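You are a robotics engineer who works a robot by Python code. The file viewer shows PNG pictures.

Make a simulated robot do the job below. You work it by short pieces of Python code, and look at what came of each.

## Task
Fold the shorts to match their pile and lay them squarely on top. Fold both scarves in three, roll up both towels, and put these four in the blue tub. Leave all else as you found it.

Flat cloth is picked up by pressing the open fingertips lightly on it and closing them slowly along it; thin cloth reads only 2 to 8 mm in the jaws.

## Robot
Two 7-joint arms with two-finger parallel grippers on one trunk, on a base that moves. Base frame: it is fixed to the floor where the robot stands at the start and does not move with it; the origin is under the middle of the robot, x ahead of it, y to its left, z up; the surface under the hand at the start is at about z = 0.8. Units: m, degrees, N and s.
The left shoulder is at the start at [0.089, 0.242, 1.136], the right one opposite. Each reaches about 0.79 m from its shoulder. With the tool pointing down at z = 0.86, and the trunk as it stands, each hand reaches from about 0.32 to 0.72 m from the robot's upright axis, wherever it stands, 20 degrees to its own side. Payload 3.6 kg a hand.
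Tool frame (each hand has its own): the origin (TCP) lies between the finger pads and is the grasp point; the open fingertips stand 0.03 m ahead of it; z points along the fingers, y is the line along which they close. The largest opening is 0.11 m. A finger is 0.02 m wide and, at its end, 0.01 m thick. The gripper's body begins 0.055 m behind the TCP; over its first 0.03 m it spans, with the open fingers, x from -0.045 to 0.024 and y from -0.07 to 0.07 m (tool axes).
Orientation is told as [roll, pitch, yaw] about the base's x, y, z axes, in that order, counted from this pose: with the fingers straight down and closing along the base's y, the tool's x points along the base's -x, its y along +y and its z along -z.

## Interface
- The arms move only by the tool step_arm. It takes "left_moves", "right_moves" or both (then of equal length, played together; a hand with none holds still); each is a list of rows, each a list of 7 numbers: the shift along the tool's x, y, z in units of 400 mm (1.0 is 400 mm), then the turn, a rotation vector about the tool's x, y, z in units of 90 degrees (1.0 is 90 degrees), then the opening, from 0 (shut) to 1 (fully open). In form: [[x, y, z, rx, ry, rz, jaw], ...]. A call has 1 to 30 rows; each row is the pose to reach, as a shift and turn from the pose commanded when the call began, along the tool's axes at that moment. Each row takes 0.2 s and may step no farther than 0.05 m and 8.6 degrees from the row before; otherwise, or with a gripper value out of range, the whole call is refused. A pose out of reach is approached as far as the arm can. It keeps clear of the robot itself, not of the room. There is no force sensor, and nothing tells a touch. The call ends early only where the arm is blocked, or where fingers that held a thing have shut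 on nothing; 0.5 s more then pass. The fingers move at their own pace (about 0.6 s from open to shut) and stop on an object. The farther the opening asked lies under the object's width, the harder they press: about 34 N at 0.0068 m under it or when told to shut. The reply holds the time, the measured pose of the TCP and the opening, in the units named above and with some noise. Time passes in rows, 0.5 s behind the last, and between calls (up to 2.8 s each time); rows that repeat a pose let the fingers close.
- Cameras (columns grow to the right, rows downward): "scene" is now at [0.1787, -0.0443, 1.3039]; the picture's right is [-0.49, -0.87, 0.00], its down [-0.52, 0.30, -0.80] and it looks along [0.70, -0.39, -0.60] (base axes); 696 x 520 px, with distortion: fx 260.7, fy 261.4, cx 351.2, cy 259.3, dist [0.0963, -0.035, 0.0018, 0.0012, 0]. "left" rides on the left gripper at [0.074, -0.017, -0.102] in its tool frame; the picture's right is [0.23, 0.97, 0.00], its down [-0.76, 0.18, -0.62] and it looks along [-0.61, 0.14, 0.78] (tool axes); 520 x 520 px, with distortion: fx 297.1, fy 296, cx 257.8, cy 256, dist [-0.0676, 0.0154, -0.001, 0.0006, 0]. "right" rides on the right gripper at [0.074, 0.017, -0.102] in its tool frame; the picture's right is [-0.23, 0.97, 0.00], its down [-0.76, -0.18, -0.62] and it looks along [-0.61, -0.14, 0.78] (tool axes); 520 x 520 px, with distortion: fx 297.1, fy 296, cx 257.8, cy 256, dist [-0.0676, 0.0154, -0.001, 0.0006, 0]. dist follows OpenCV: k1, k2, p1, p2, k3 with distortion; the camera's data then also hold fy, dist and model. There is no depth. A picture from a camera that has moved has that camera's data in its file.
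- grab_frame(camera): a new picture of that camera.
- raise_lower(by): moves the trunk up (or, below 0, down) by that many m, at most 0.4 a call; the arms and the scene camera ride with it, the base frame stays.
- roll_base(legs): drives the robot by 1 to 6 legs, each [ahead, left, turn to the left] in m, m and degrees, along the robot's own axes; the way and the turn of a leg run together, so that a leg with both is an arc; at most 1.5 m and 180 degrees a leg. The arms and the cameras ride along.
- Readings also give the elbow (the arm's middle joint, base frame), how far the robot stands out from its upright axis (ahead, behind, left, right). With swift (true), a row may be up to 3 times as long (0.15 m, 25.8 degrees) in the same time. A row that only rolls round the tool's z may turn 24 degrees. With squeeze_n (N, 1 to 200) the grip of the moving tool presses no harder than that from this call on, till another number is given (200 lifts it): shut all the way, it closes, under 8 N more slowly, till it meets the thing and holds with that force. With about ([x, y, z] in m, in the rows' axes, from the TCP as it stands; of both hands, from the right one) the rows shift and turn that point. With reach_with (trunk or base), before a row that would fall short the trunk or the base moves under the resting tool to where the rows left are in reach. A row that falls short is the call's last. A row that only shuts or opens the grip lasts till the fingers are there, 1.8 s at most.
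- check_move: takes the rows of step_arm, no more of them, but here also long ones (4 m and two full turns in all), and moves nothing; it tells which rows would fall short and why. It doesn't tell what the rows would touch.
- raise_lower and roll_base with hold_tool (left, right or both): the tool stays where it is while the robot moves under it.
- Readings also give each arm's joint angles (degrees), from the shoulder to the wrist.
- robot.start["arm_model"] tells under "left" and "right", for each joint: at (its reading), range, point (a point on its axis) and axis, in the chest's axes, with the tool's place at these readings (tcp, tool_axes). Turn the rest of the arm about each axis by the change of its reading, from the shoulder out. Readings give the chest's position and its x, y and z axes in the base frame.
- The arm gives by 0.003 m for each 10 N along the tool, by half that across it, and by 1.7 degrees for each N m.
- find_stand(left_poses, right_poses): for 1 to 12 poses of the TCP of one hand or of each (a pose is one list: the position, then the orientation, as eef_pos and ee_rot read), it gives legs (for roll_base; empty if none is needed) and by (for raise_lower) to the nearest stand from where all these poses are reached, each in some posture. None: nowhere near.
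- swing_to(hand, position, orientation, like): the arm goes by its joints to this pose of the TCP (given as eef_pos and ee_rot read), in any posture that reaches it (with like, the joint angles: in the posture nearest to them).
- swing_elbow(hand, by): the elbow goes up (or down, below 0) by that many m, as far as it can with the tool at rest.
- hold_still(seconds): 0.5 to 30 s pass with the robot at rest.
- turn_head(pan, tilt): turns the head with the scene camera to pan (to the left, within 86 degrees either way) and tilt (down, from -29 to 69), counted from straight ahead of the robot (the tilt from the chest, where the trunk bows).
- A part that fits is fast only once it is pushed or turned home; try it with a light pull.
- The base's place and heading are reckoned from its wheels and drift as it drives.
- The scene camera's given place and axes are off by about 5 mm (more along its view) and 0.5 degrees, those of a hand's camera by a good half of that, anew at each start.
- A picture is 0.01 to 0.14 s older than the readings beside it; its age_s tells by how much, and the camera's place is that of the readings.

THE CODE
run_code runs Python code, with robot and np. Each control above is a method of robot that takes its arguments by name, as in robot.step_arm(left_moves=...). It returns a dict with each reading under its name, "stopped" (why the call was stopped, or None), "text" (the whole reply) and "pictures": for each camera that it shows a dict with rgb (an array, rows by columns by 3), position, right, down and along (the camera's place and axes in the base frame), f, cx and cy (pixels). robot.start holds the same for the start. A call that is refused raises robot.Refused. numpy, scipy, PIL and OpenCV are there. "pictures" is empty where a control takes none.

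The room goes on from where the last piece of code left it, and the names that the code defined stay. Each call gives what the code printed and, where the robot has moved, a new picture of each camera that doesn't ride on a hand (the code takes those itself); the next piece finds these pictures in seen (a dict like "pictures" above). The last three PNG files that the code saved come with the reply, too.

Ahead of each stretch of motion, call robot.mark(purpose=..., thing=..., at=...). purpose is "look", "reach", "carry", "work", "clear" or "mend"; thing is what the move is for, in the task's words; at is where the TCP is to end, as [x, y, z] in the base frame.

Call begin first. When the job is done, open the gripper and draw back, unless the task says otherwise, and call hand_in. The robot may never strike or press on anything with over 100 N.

Request:
begin()

```text
The code runs in /workdir/runs/start0.
clock: 0.0
left_eef_pos: [0.3964, 0.1044, 1.1445]
left_ee_rot: [-0.3, -0.1, 0.1]
left_width: 0.11
left_joint angles: [140.5, 31.6, -97.4, 110.7, 161.9, -111.0, 113.5]
left_elbow: [0.3089, 0.381, 1.3111]
right_eef_pos: [0.3908, -0.2443, 1.0359]
right_ee_rot: [-0.4, 0.3, 0.3]
right_width: 0.11
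right_joint angles: [137.6, 58.3, -112.8, 128.2, 142.9, -104.5, 98.0]
right_elbow: [0.2459, -0.493, 1.237]
trunk travel left (down, up): [-0.252, 0.511]
robot x, y, heading: [0.0005, -0.0022, -0.1]
stands out: [0.46, 0.27, 0.44, 0.56]
chest position: [0.0704, -0.0002, 1.1393]
chest axes: [[0.981, 0.0, -0.194], [0.0, 1.0, 0.0001], [0.194, -0.0001, 0.981]]
head pan, tilt: [-29.4, 37.0]
at 0 s; pictures: scene
```

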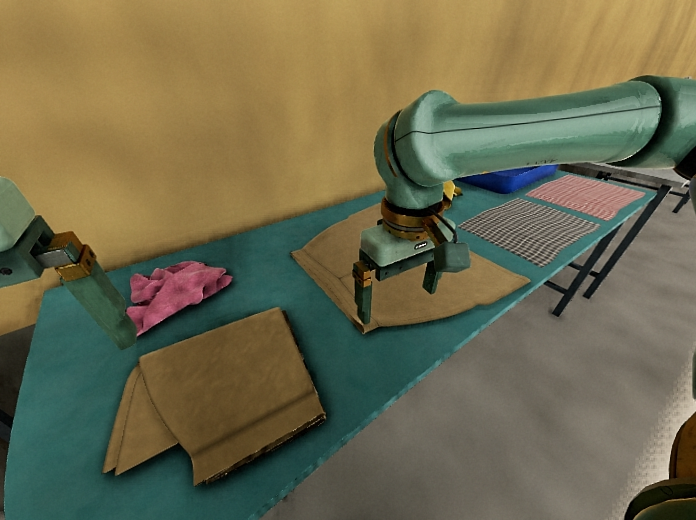

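```python
import json
from PIL import Image
print(robot.start.keys())
for k,v in robot.start.items():
    if k not in ('pictures',): print(k, v)
p=robot.start['pictures']['scene']
print({k:(v if k!='rgb' else v.shape) for k,v in p.items()})
def save(p,name,scale=1):
    im=Image.fromarray(np.asarray(p['rgb']).astype(np.uint8))
    if scale!=1: im=im.resize((int(im.width*scale),int(im.height*scale)),Image.LANCZOS)
    im.save(name)
for c in ['left','right']:
    r=robot.grab_frame(camera=c)
    pp=r['pictures'][c]
    print({k:(v if k!='rgb' else v.shape) for k,v in pp.items()})
    save(pp,c+'0.png',1.5)
save(p,'scene0.png',2)
```

```text
dict_keys(['stopped', 'text', 'clock', 'left_eef_pos', 'left_ee_rot', 'left_width', 'left_joint angles', 'left_elbow', 'right_eef_pos', 'right_ee_rot', 'right_width', 'right_joint angles', 'right_elbow', 'trunk travel left (down, up)', 'robot x, y, heading', 'stands out', 'chest position', 'chest axes', 'head pan, tilt', 'pictures', 'arm_model'])
stopped None
text clock: 0.0
left_eef_pos: [0.3964, 0.1044, 1.1445]
left_ee_rot: [-0.3, -0.1, 0.1]
left_width: 0.11
left_joint angles: [140.5, 31.6, -97.4, 110.7, 161.9, -111.0, 113.5]
left_elbow: [0.3089, 0.381, 1.3111]
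right_eef_pos: [0.3908, -0.2443, 1.0359]
right_ee_rot: [-0.4, 0.3, 0.3]
right_width: 0.11
right_joint angles: [137.6, 58.3, -112.8, 128.2, 142.9, -104.5, 98.0]
right_elbow: [0.2459, -0.493, 1.237]
trunk travel left (down, up): [-0.252, 0.511]
robot x, y, heading: [0.0005, -0.0022, -0.1]
stands out: [0.46, 0.27, 0.44, 0.56]
chest position: [0.0704, -0.0002, 1.1393]
chest axes: [[0.981, 0.0, -0.194], [0.0, 1.0, 0.0001], [0.194, -0.0001, 0.981]]
head pan, tilt: [-29.4, 37.0]
clock 0.0
left_eef_pos [0.3964, 0.1044, 1.1445]
left_ee_rot [-0.3, -0.1, 0.1]
left_width 0.11
left_joint angles [140.5, 31.6, -97.4, 110.7, 161.9, -111.0, 113.5]
left_elbow [0.3089, 0.381, 1.3111]
right_eef_pos [0.3908, -0.2443, 1.0359]
right_ee_rot [-0.4, 0.3, 0.3]
right_width 0.11
right_joint angles [137.6, 58.3, -112.8, 128.2, 142.9, -104.5, 98.0]
right_elbow [0.2459, -0.493, 1.237]
trunk travel left (down, up) [-0.252, 0.511]
robot x, y, heading [0.0005, -0.0022, -0.1]
stands out [0.46, 0.27, 0.44, 0.56]
chest position [0.0704, -0.0002, 1.1393]
chest axes [[0.981, 0.0, -0.194], [0.0, 1.0, 0.0001], [0.194, -0.0001, 0.981]]
head pan, tilt [-29.4, 37.0]
arm_model {'left': {'at': [140.49, 31.63, -97.38, 110.7, 161.86, -111.05, 113.46], 'range': [[-66.0, 170.0], [-23.0, 147.0], [-147.0, 147.0], [2.0, 144.0], [-164.0, 164.0], [-164.0, 164.0], [-172.0, 172.0]], 'point': [[0.0194, 0.1738, 0.0002], [0.0194, 0.2418, 0.0002], [0.07, 0.2909, 0.0617], [0.2008, 0.3808, 0.2145], [0.2394, 0.2965, 0.2419], [0.2807, 0.1055, 0.255], [0.2915, 0.1052, 0.2011]], 'axis': [[0.0, -1.0, 0.0001], [-0.7719, 0.0001, 0.6357], [-0.5413, -0.5244, -0.6572], [0.7227, 0.1093, -0.6825], [-0.2107, 0.9753, -0.0669], [-0.8775, 0.346, 0.332], [-0.1971, 0.005, 0.9804]], 'slides': [False, False, False, False, False, False, False], 'tcp': [0.3181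, 0.1046, 0.0688], 'tool_axes': [[-0.9804, -0.0016, -0.1971], [-0.0005, 1.0, -0.0053], [0.1971, -0.005, -0.9804]]}, 'right': {'at': [137.56, 58.31, -112.76, 128.21, 142.85, -104.48, 97.98], 'range': [[-66.0, 170.0], [-23.0, 147.0], [-147.0, 147.0], [2.0, 144.0], [-164.0, 164.0], [-164.0, 164.0], [-172.0, 172.0]], 'point': [[0.0193, -0.1736, 0.0002], [0.0193, -0.2416, 0.0002], [0.0525, -0.3213, 0.0365], [0.1537, -0.493, 0.1305], [0.2153, -0.4202, 0.1461], [0.2978, -0.2425, 0.148], [0.3082, -0.243, 0.094]], 'axis': [[0.0, -1.0, 0.0001], [0.7383, -0.0001, -0.6745], [0.3543, -0.8509, 0.3879], [-0.4587, 0.2033, 0.865], [0.4211, 0.9069, 0.0101], [0.9364, 0.1204, -0.3296], [0.1895, -0.0079, -0.9818]], 'slides': [False, False, False, False, False, False, False], 'tcp': [0.3338, -0.244, -0.0385], 'tool_axes': [[-0.9819, -0.0048, -0.1895], [-0.0032, 1.0, -0.0086], [0.1895, -0.0079, -0.9818]]}}
{'position': array([ 0.1787, -0.0443,  1.3039]), 'right': array([-4.916e-01, -8.708e-01,  2.000e-04]), 'down': array([-0.524 ,  0.2956, -0.7988]), 'along': array([ 0.6955, -0.3927, -0.6017]), 'f': 260.7, 'cx': 351.2, 'cy': 259.3, 'fy': 261.4, 'dist': array([ 0.0963, -0.035 ,  0.0018,  0.0012,  0.    ]), 'model': 'radial', 'age_s': 0.039, 'rgb': (520, 696, 3)}
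{'position': array([0.3228, 0.088 , 1.246 ]), 'right': array([-0.2293,  0.9734, -0.0071]), 'down': array([0.7598, 0.1835, 0.6237]), 'along': array([ 0.6084,  0.1376, -0.7817]), 'f': 297.1, 'cx': 257.8, 'cy': 256.0, 'fy': 296.0, 'dist': array([-0.0676,  0.0154, -0.001 ,  0.0006,  0.    ]), 'model': 'radial', 'age_s': 0.045, 'rgb': (520, 520, 3)}
{'position': array([ 0.3172, -0.2274,  1.1393]), 'right': array([ 0.2219,  0.975 , -0.0106]), 'down': array([ 0.766 , -0.1676,  0.6206]), 'along': array([ 0.6033, -0.1458, -0.7841]), 'f': 297.1, 'cx': 257.8, 'cy': 256.0, 'fy': 296.0, 'dist': array([-0.0676,  0.0154, -0.001 ,  0.0006,  0.    ]), 'model': 'radial', 'age_s': 0.025, 'rgb': (520, 520, 3)}
at 0 s; pictures: left0.png, right0.png, scene0.png
```

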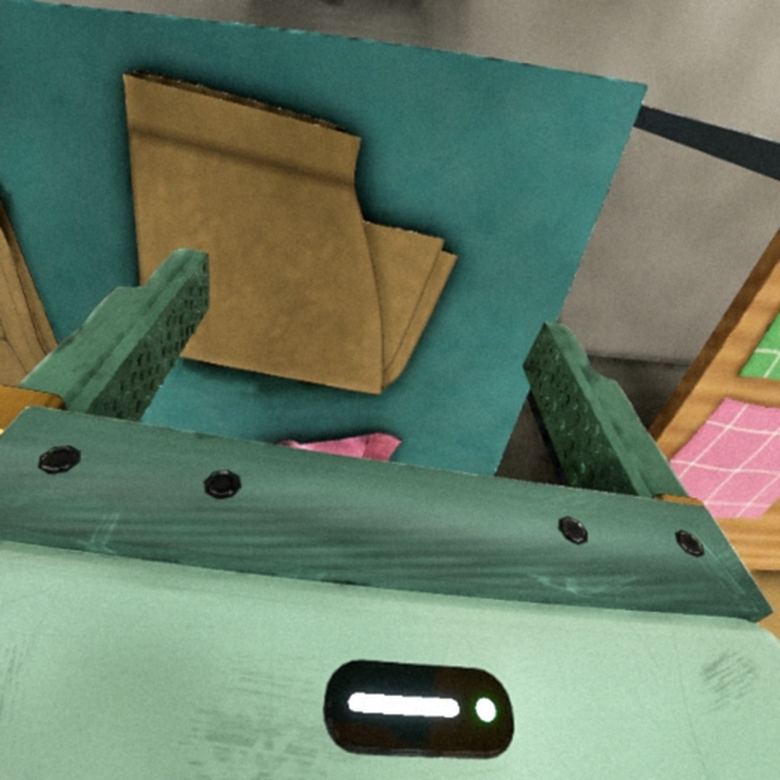

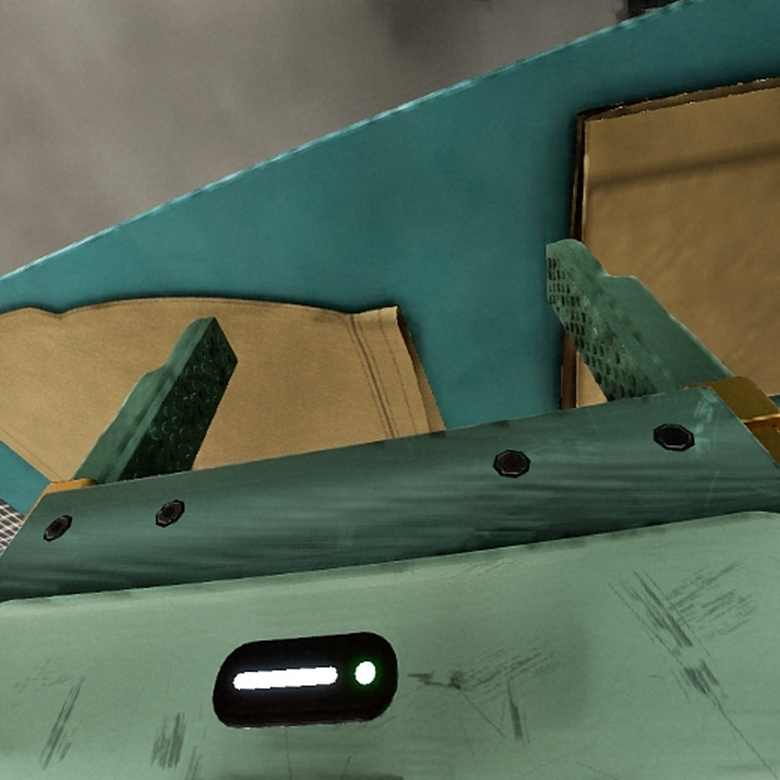

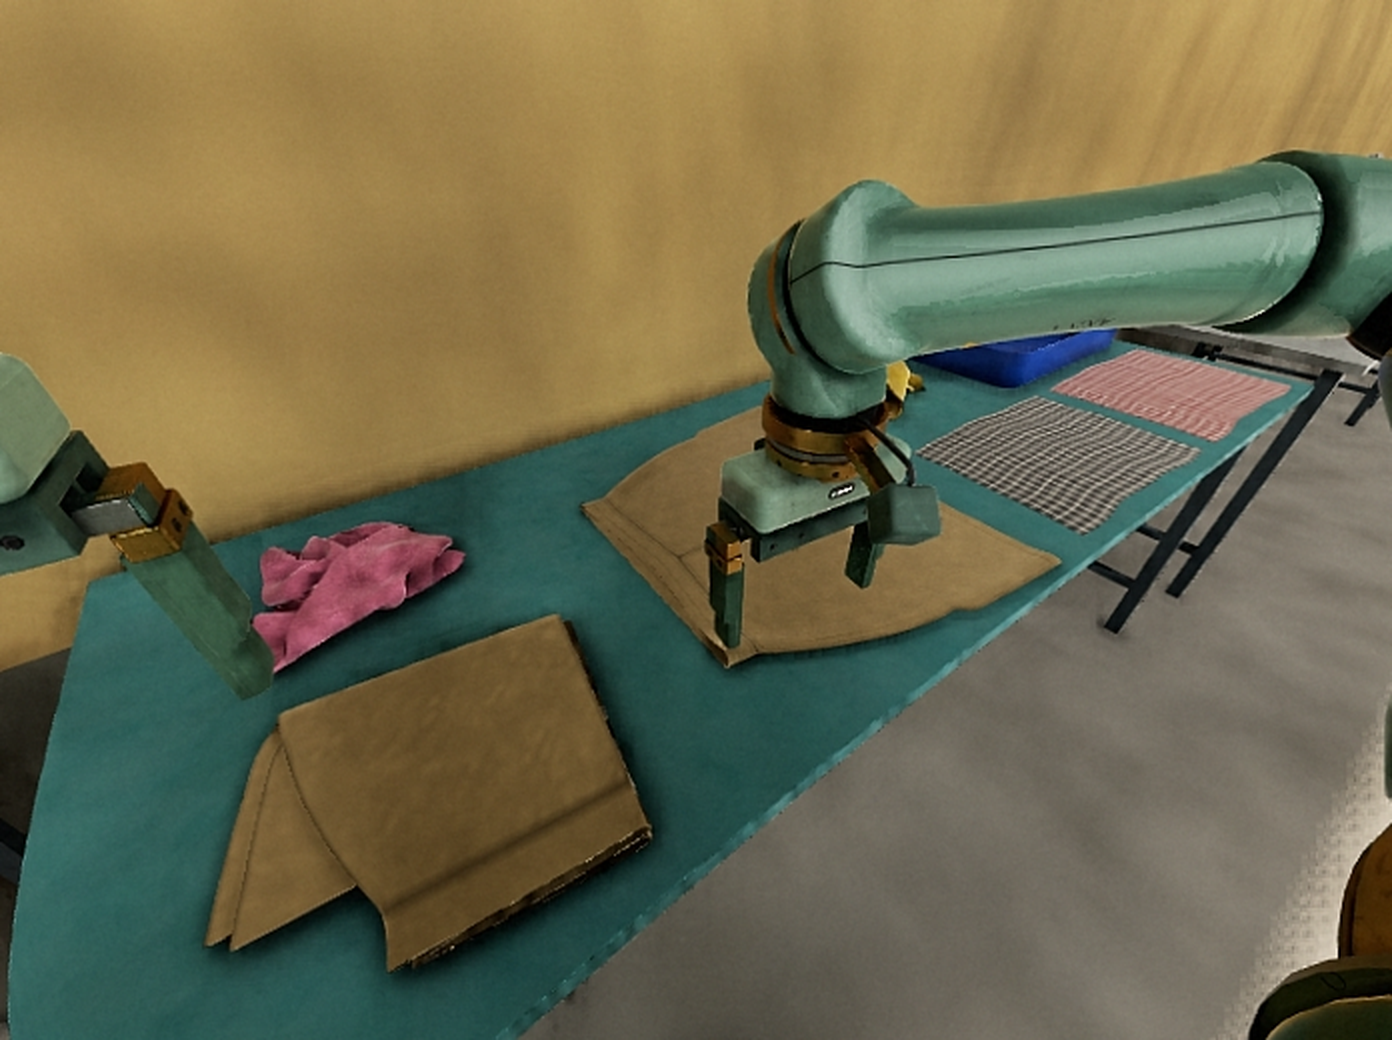

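```python
import cv2
from scipy.spatial.transform import Rotation as Rot
def Kd(p):
    K=np.array([[p['f'],0,p['cx']],[0,p.get('fy',p['f']),p['cy']],[0,0,1.]])
    return K,np.array(p['dist'],float)
def Rc(p):
    R=np.array([p['right'],p['down'],p['along']],float)
    u,s,vt=np.linalg.svd(R); return u@vt
def ray(p,uv):
    K,d=Kd(p)
    n=cv2.undistortPointsIter(np.array(uv,float).reshape(-1,1,2),K,d,None,None,(3,100,1e-10)).reshape(-1,2)
    r=np.c_[n,np.ones(len(n))]@Rc(p)
    return r/np.linalg.norm(r,axis=1,keepdims=True)
def onz(p,uv,z):
    r=ray(p,uv); o=np.array(p['position'])
    return o+r*((z-o[2])/r[:,2])[:,None]
def proj(p,P):
    P=np.array(P,float).reshape(-1,3)
    c=(P-np.array(p['position']))@Rc(p).T
    K,d=Kd(p)
    x=c[:,0]/c[:,2]; y=c[:,1]/c[:,2]; r2=x*x+y*y
    k1,k2,p1,p2,k3=d
    f=1+k1*r2+k2*r2*r2+k3*r2**3
    xd=x*f+2*p1*x*y+p2*(r2+2*x*x); yd=y*f+p1*(r2+2*y*y)+2*p2*x*y
    uv=np.c_[K[0,0]*xd+K[0,2],K[1,1]*yd+K[1,2]]
    uv[(c[:,2]<=0.01)|(r2>3.2)]=-1000
    return uv
def tri(obs):
    A=np.zeros((3,3));b=np.zeros(3)
    for p,uv in obs:
        r=ray(p,[uv])[0];M=np.eye(3)-np.outer(r,r);A+=M;b+=M@np.array(p['position'])
    X=np.linalg.solve(A,b)
    return X,[np.round(proj(p,X)[0]-uv,1) for p,uv in obs]
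def ortho(p,x0,x1,y0,y1,z,res=0.001,name=None,grid=0.05,pts=None):
    # up = +x, left = +y
    xs=np.arange(x1,x0,-res);ys=np.arange(y1,y0,-res)
    X,Y=np.meshgrid(xs,ys,indexing='ij')
    uv=proj(p,np.c_[X.ravel(),Y.ravel(),np.full(X.size,z)]).astype(np.float32)
    im=cv2.remap(np.asarray(p['rgb']).astype(np.uint8),uv[:,0].reshape(X.shape),uv[:,1].reshape(X.shape),cv2.INTER_CUBIC)
    im=np.ascontiguousarray(im)
    if grid:
        ov=im.copy()
        for gx in np.arange(np.ceil(x0/grid)*grid,x1,grid):
            r=int(round((x1-gx)/res));cv2.line(ov,(0,r),(im.shape[1],r),(255,255,255),1)
        for gy in np.arange(np.ceil(y0/grid)*grid,y1,grid):
            c=int(round((y1-gy)/res));cv2.line(ov,(c,0),(c,im.shape[0]),(255,255,255),1)
        im=cv2.addWeighted(ov,0.25,im,0.75,0)
        for gx in np.arange(np.ceil(x0/grid)*grid,x1,grid):
            r=int(round((x1-gx)/res));cv2.putText(im,'%.2f'%gx,(2,r-2),0,0.4,(255,255,0),1)
        for gy in np.arange(np.ceil(y0/grid)*grid,y1,grid):
            c=int(round((y1-gy)/res));cv2.putText(im,'%.2f'%gy,(c+2,12),0,0.4,(255,255,0),1)
    if pts is not None:
        for q in pts:
            cv2.circle(im,(int(round((y1-q[1])/res)),int(round((x1-q[0])/res))),3,(255,0,0),-1)
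    if name: Image.fromarray(im).save(name)
    return im
def grab(c): return robot.grab_frame(camera=c)['pictures'][c]
S0=robot.start['pictures']['scene']; L0=grab('left'); R0=grab('right')
robot.mark(purpose='look',thing='the cloths on the left table',at=[0.3964,0.1044,1.1445])
r=robot.turn_head(pan=60,tilt=35)
print(r['text'])
S1=grab('scene'); save(S1,'s1.png',2)
```

```text
clock: 2.0
left_eef_pos: [0.3964, 0.1044, 1.1445]
left_ee_rot: [-0.3, -0.1, 0.1]
left_width: 0.11
left_joint angles: [140.5, 31.6, -97.4, 110.7, 161.9, -111.0, 113.5]
left_elbow: [0.3089, 0.381, 1.3111]
right_eef_pos: [0.3908, -0.2443, 1.0359]
right_ee_rot: [-0.4, 0.3, 0.3]
right_width: 0.11
right_joint angles: [137.6, 58.3, -112.8, 128.2, 142.9, -104.5, 98.0]
right_elbow: [0.2459, -0.493, 1.237]
trunk travel left (down, up): [-0.252, 0.511]
robot x, y, heading: [0.0005, -0.0022, -0.1]
stands out: [0.46, 0.27, 0.44, 0.56]
chest position: [0.0704, -0.0002, 1.1393]
chest axes: [[0.981, 0.0, -0.194], [0.0, 1.0, 0.0001], [0.194, -0.0001, 0.981]]
head pan, tilt: [59.9, 35.1]
at 2 s; pictures: scene, s1.png
```

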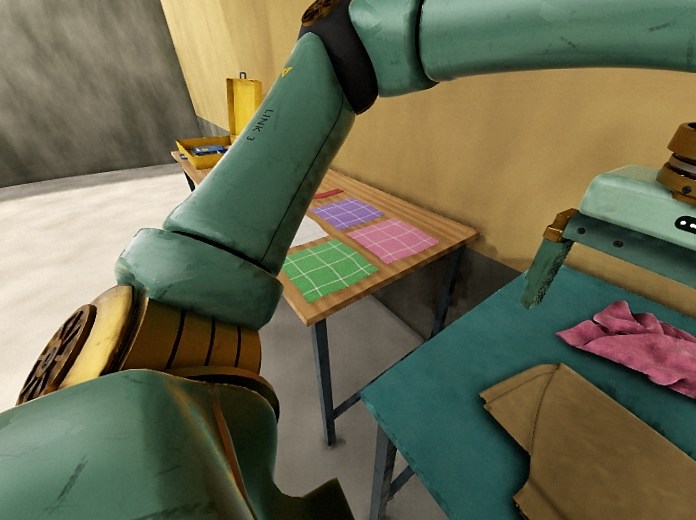

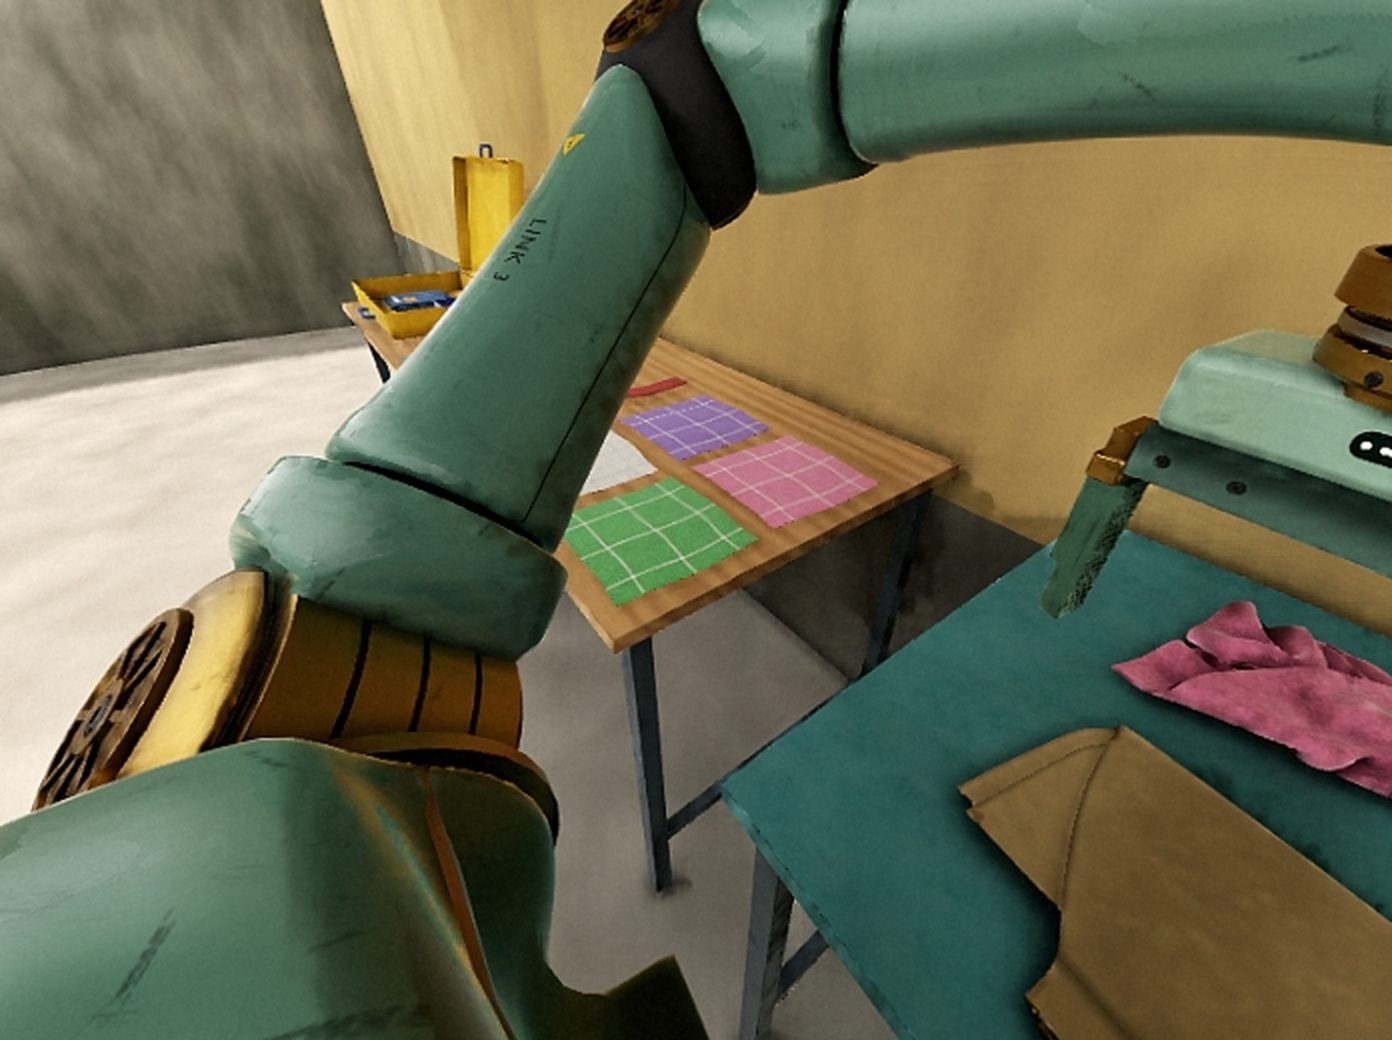

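```python
robot.mark(purpose='look',thing='the scarves, towels and blue tub',at=[0.3908,-0.2443,1.0359])
r=robot.turn_head(pan=-70,tilt=25)
S2=grab('scene'); save(S2,'s2.png',2)
ortho(S0,0.2,1.1,-1.0,0.5,0.8,res=0.001,name='o0.png');
```

```text
at 5 s; pictures: scene, s2.png, o0.png
```

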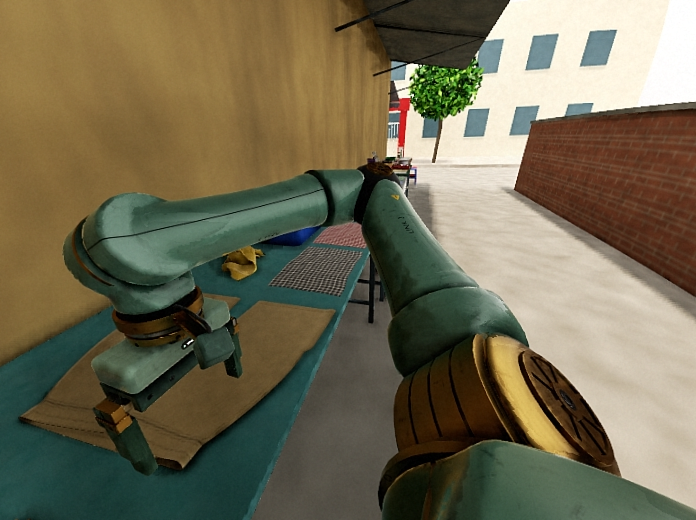

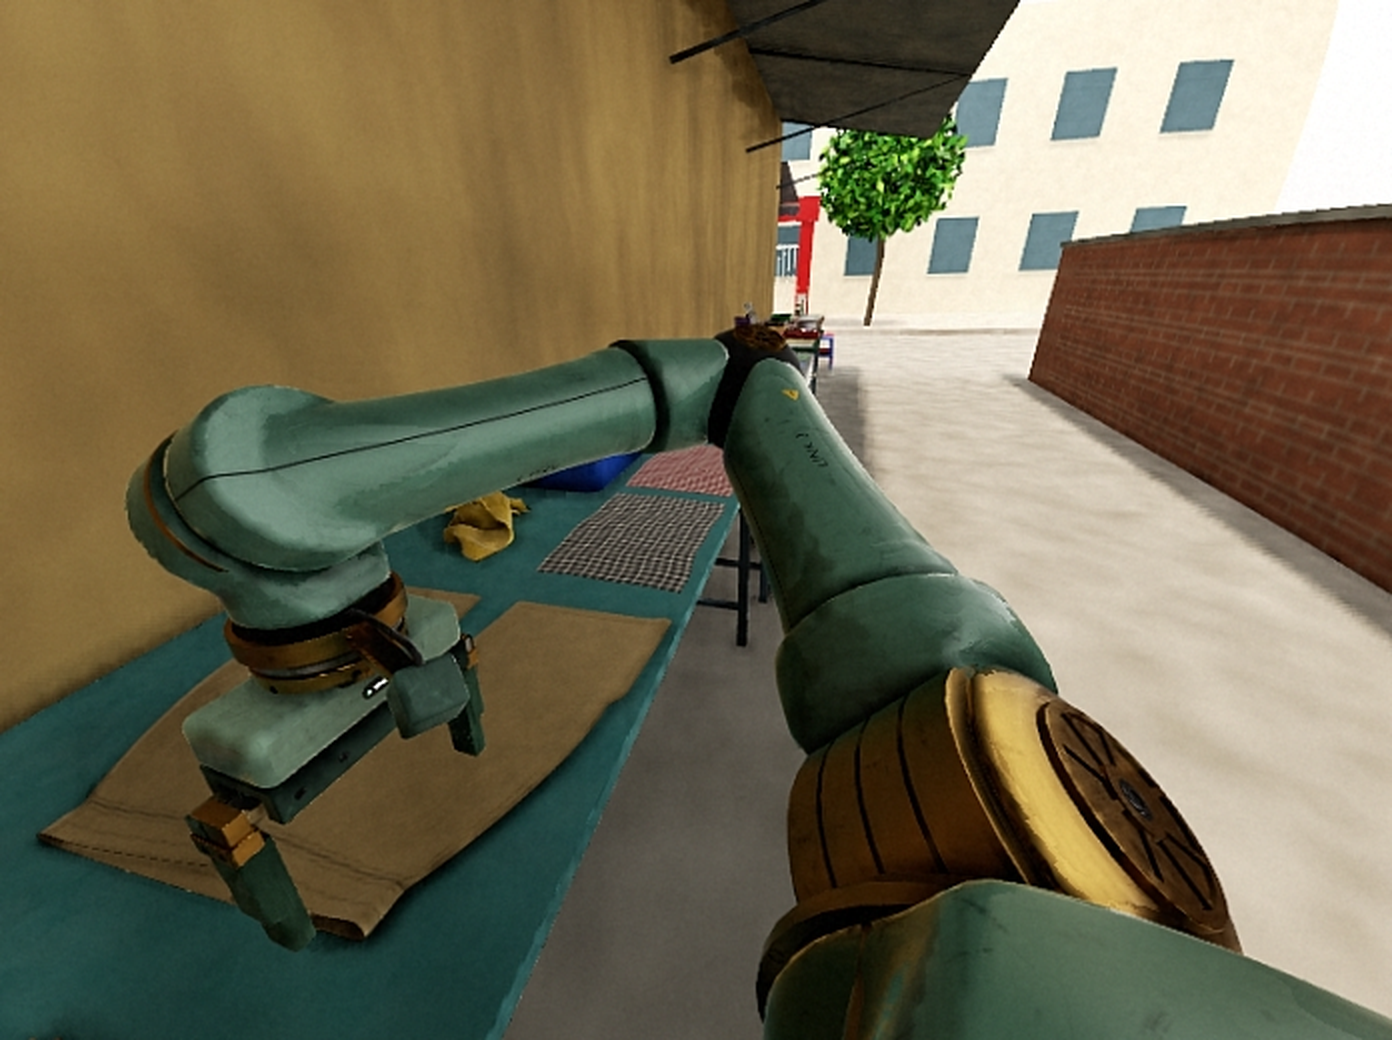

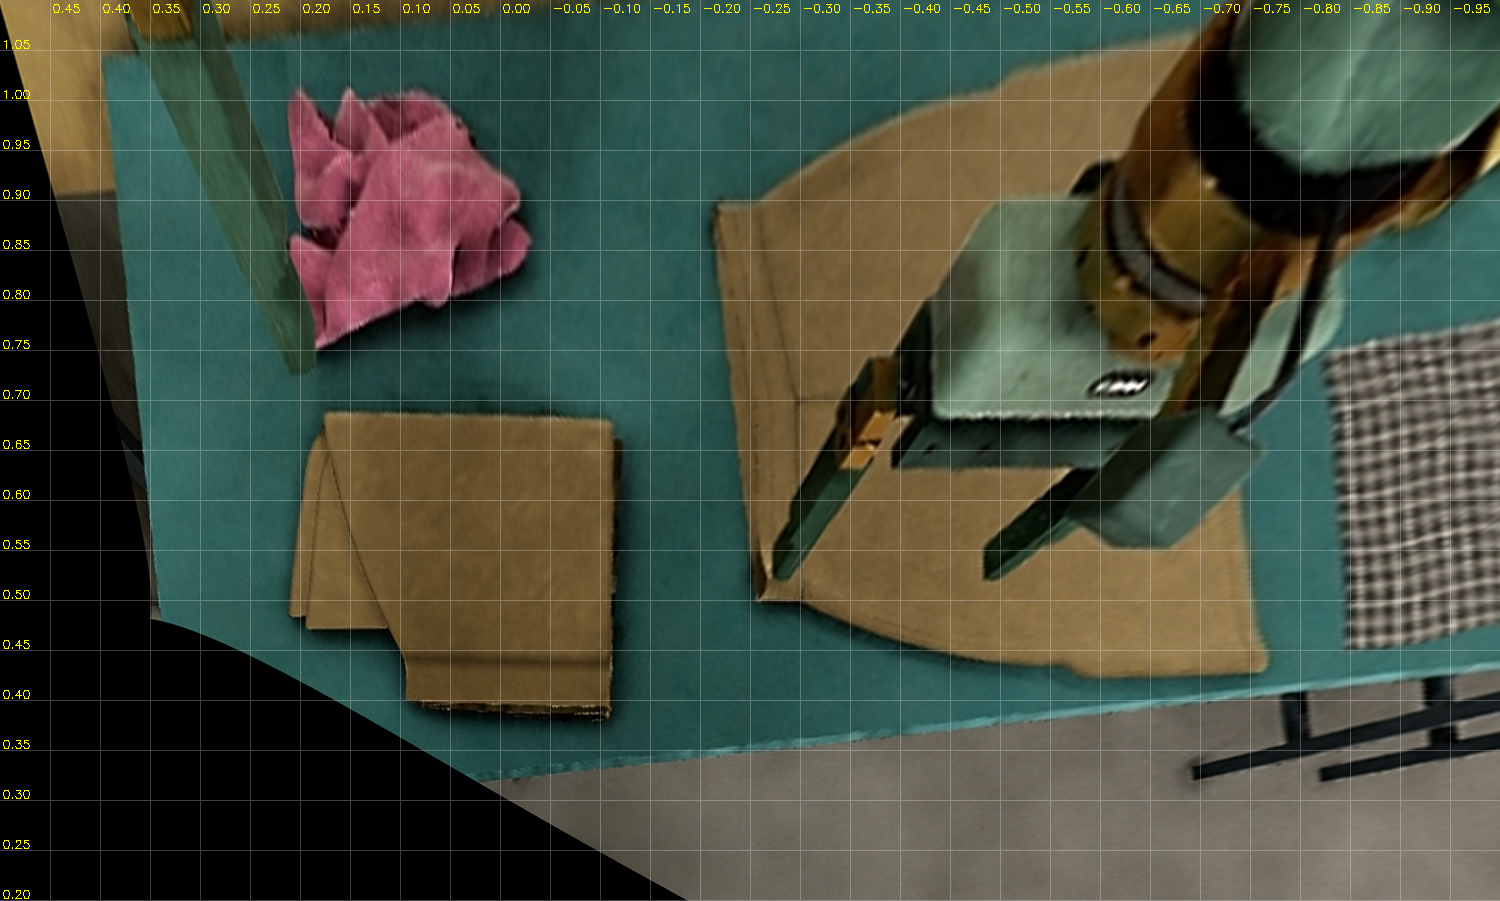

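```python
def crop(p,x0,y0,x1,y1,s,name):
    im=Image.fromarray(np.asarray(p['rgb']).astype(np.uint8)).crop((x0,y0,x1,y1))
    im=im.resize((int(im.width*s),int(im.height*s)),Image.BICUBIC); im.save(name)
robot.mark(purpose='look',thing='the pile of shorts',at=[0.3908,-0.2443,1.0359])
r=robot.turn_head(pan=0,tilt=55)
S3=grab('scene'); save(S3,'s3.png',2)
crop(S0,430,140,696,300,5,'c0.png')
crop(S1,160,60,490,330,4,'c1.png')
```

```text
at 6 s; pictures: scene, s3.png, c0.png, c1.png
```

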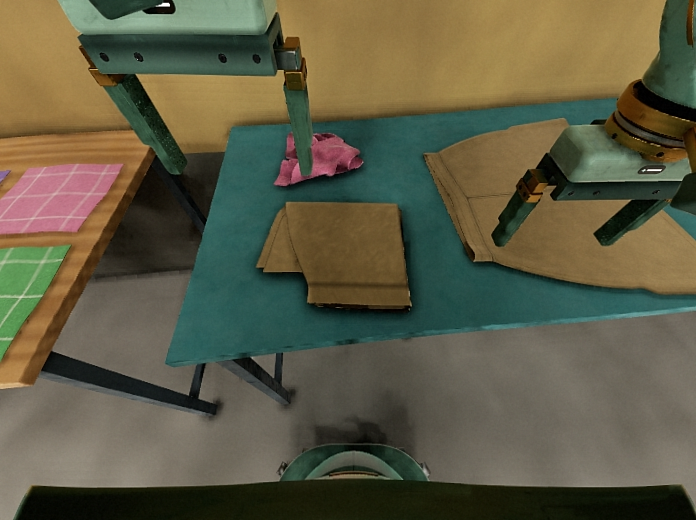

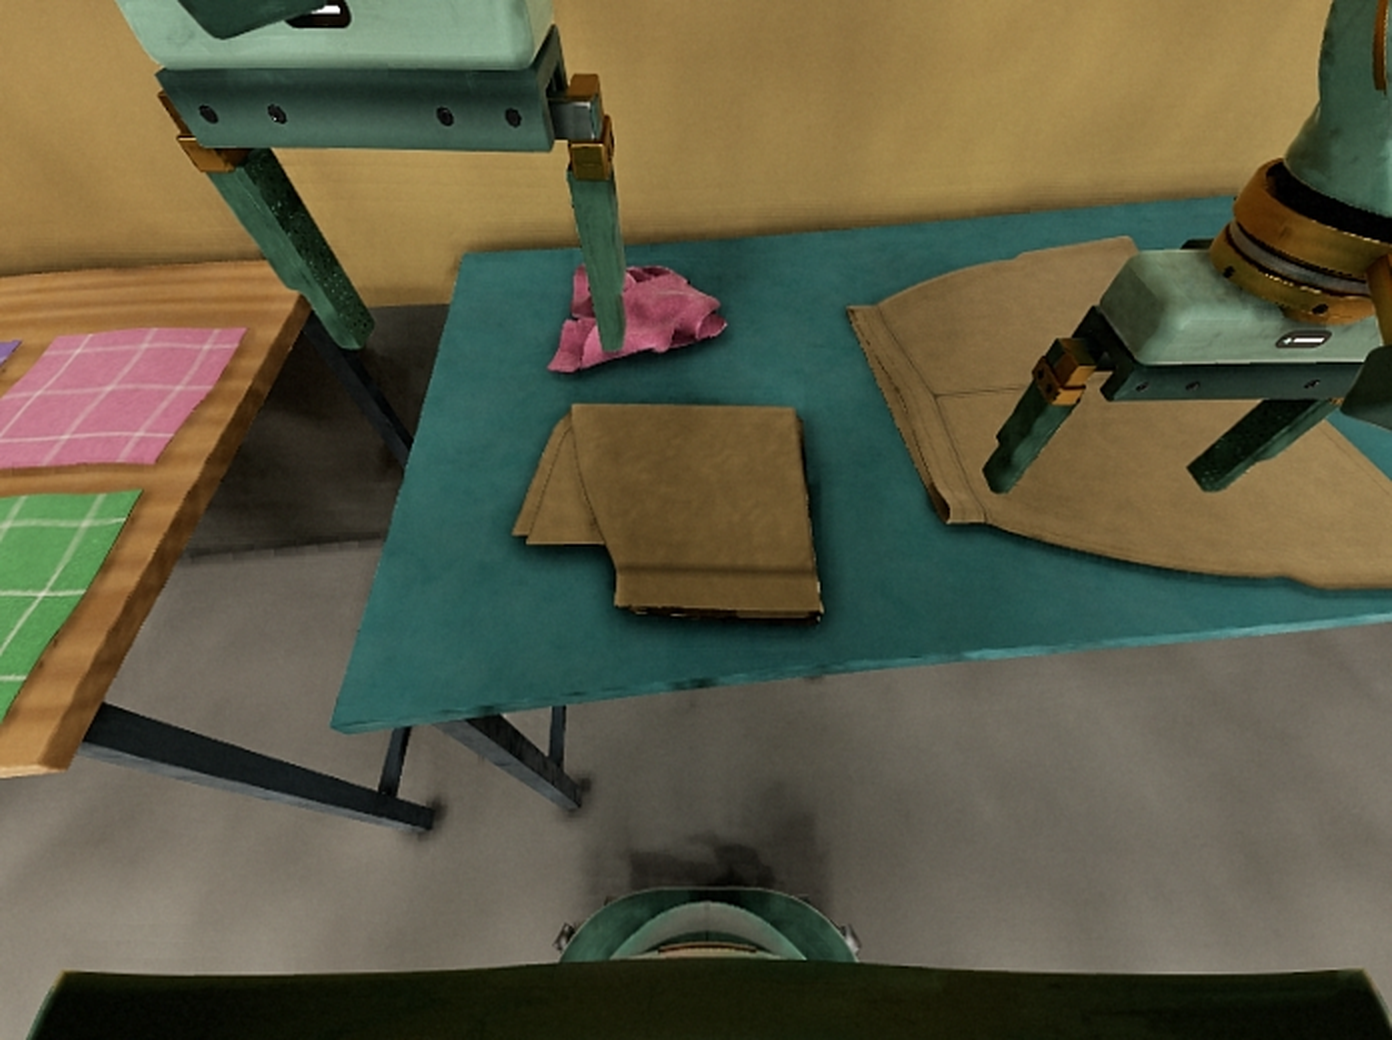

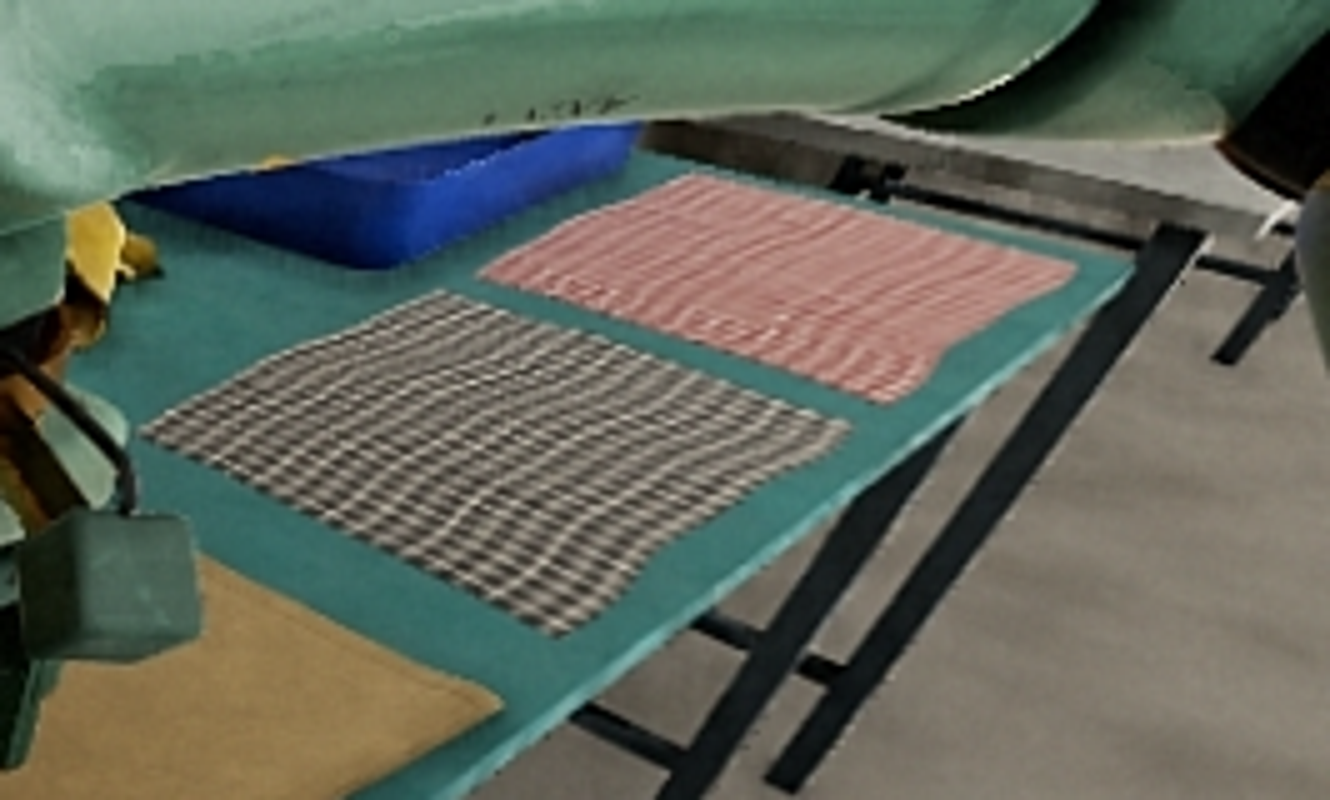

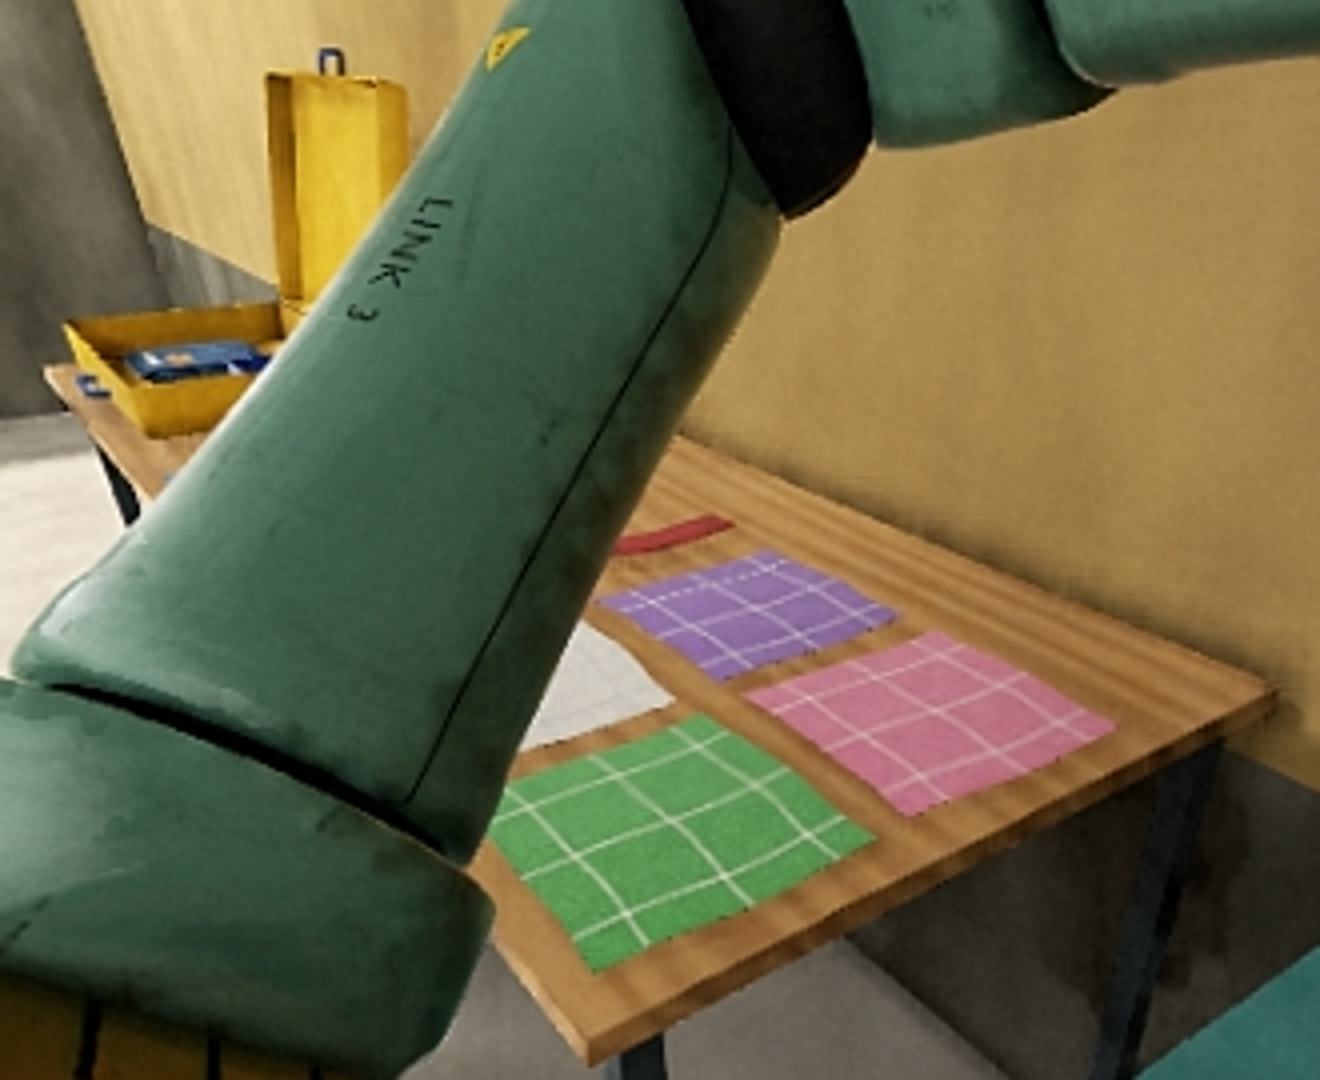

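```python
crop(S3,245,185,425,325,7,'c0.png')
crop(L0,70,30,320,280,4.5,'c1.png')
crop(S0,90,290,340,500,5,'c2.png')
```

```text
at 6 s; pictures: c0.png, c1.png, c2.png
```

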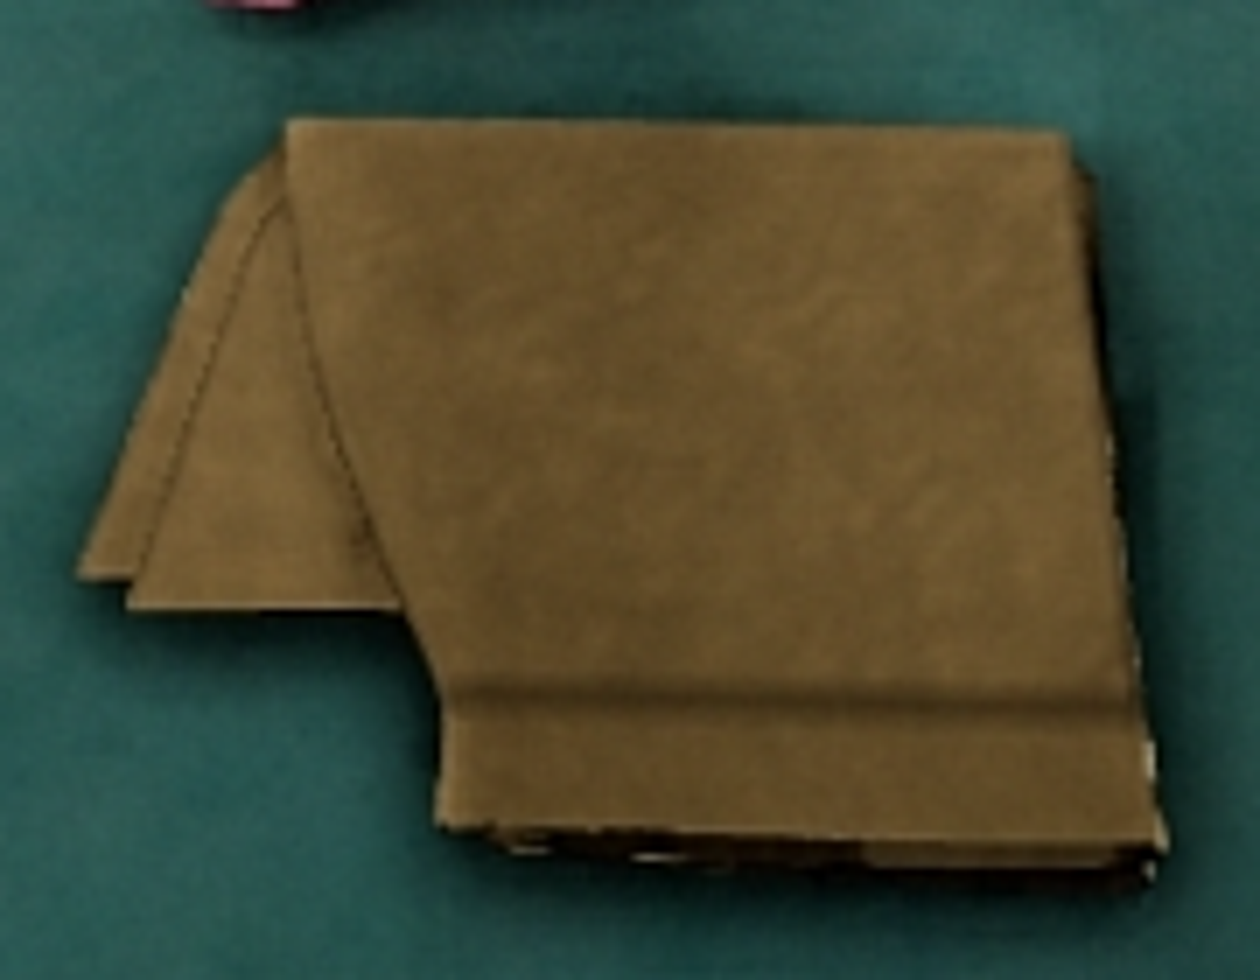

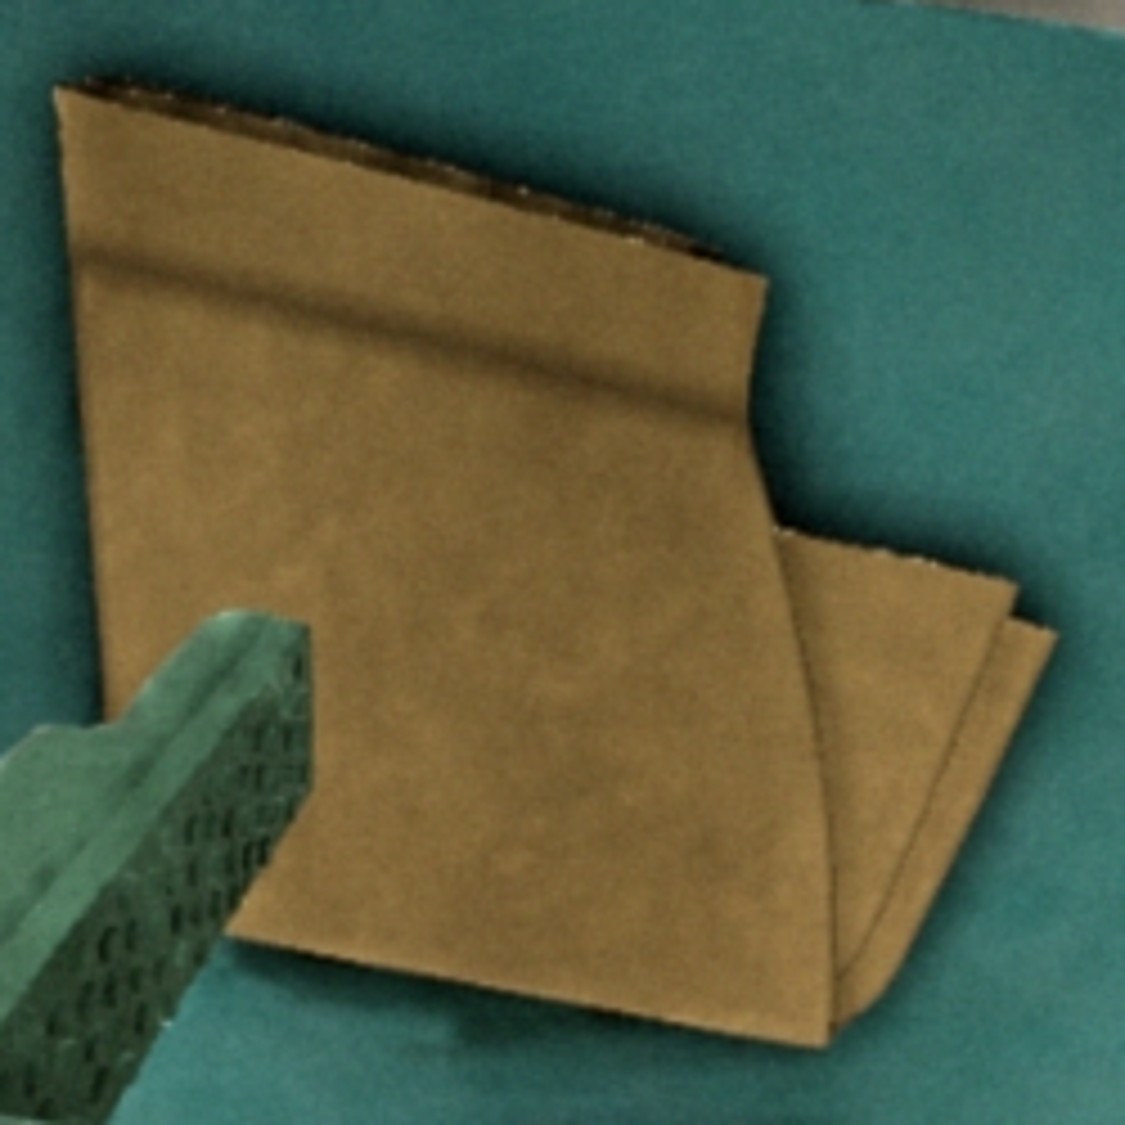

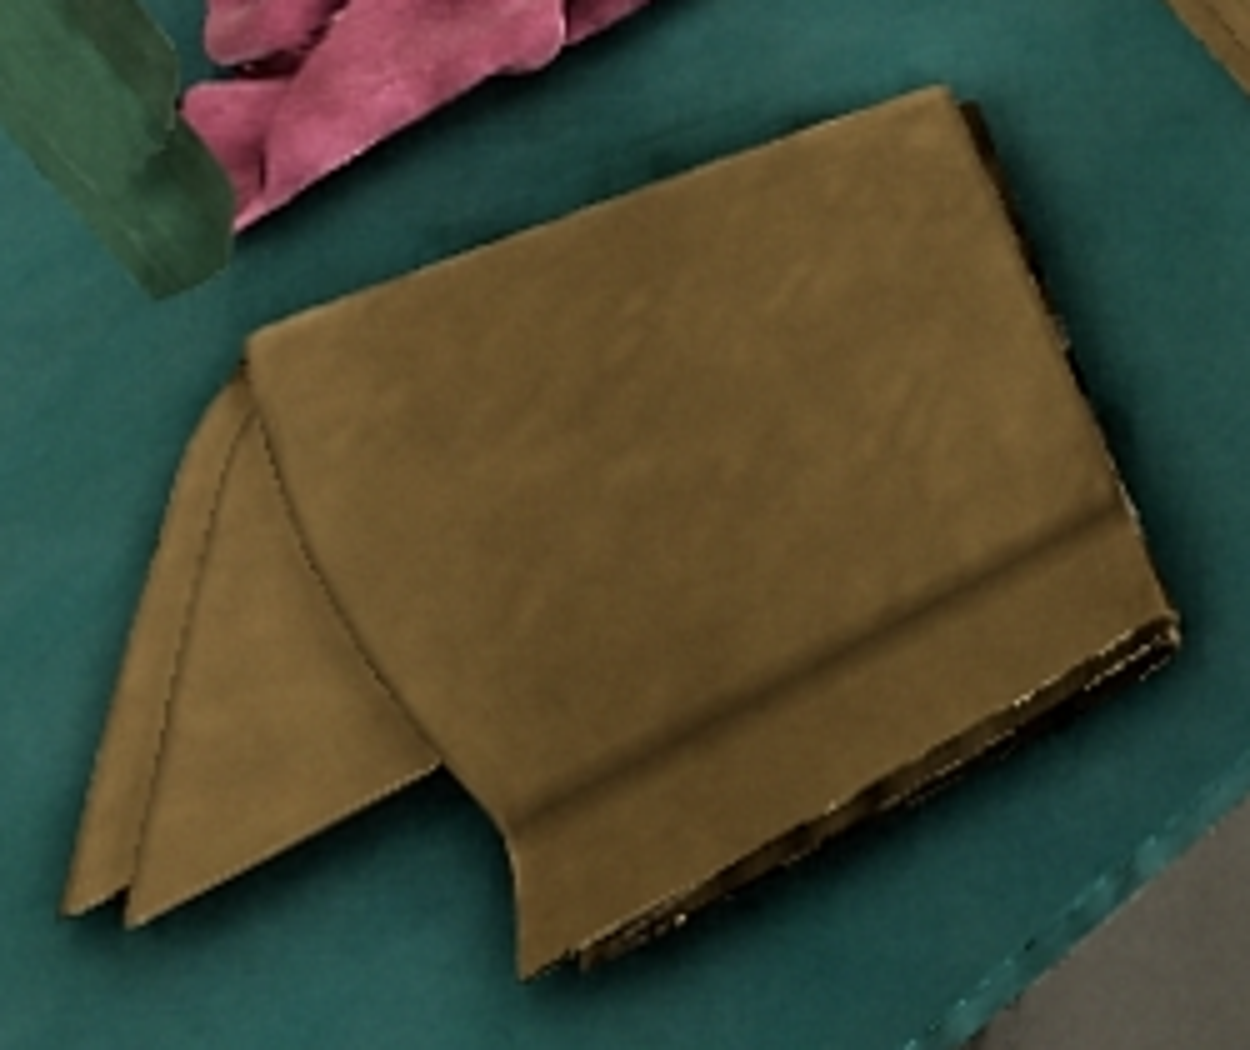

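```python
np.set_printoptions(precision=4,suppress=True,linewidth=150)
def T(*obs):
    X,e=tri([(p,np.array(uv)-0.5) for p,uv in obs]); print(X,e); return X
T((S3,(307.6,303.0)),(L0,(240.7,92.0)),(S0,(194.4,486)))
T((S3,(410.7,305.4)),(L0,(82.2,49.6)),(S0,(324,413)),(R0,(390,80)))
T((S3,(286,202.1)),(L0,(254,262.9)),(S0,(139.4,357)))
T((S3,(263,272)),(L0,(296.4,159.3)),(S0,(115.6,476)))
T((S3,(256,267.9)),(L0,(305.1,170.2)),(S0,(102,473.6)))
T((S3,(166,362)),(L0,(430.7,56.7)),(S1,(361,390)))
T((S3,(474,261.5)),(R0,(398/1.5,306/1.5)),(S0,(364,333)),(S2,(181,469)))
ortho(S3,0.2,1.2,-0.9,0.5,0.8,res=0.001,name='o0.png');
ortho(S2,0.2,1.4,-2.0,-0.2,0.8,res=0.0015,name='o1.png',grid=0.1);
ortho(S0,0.2,1.4,-2.0,-0.2,0.8,res=0.0015,name='o2.png',grid=0.1);
```

```text
[0.3892 0.082  0.8325] [array([ 0. , -0.1]), array([ 3.1, -2.4]), array([ 2.3, -4.3])]
[ 0.3857 -0.1131  0.822 ] [array([1.2, 1.8]), array([ 5. , -2.2]), array([ 3.4, -3.6]), array([5.1, 4.9])]
[0.6488 0.1568 0.8422] [array([ 0.1, -0.2]), array([ 1.5, -1.6]), array([ 0.9, -1.9])]
[0.4556 0.1757 0.8342] [array([0.5, 0.2]), array([ 3. , -1.8]), array([ 2.1, -4. ])]
[0.4698 0.1941 0.8295] [array([ 0.4, -0.4]), array([ 3. , -1.7]), array([ 2.7, -3.2])]
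[0.2977 0.3049 0.8118] [array([ 2.4, -1.3]), array([ 3.9, -0.1]), array([0. , 1.2])]
[ 0.4936 -0.2554  0.8122] [array([-2. ,  1.2]), array([5.3, 1.6]), array([ 0.5, -0.3]), array([ 5. , -5.5])]
at 6 s; pictures: o0.png, o1.png, o2.png
```

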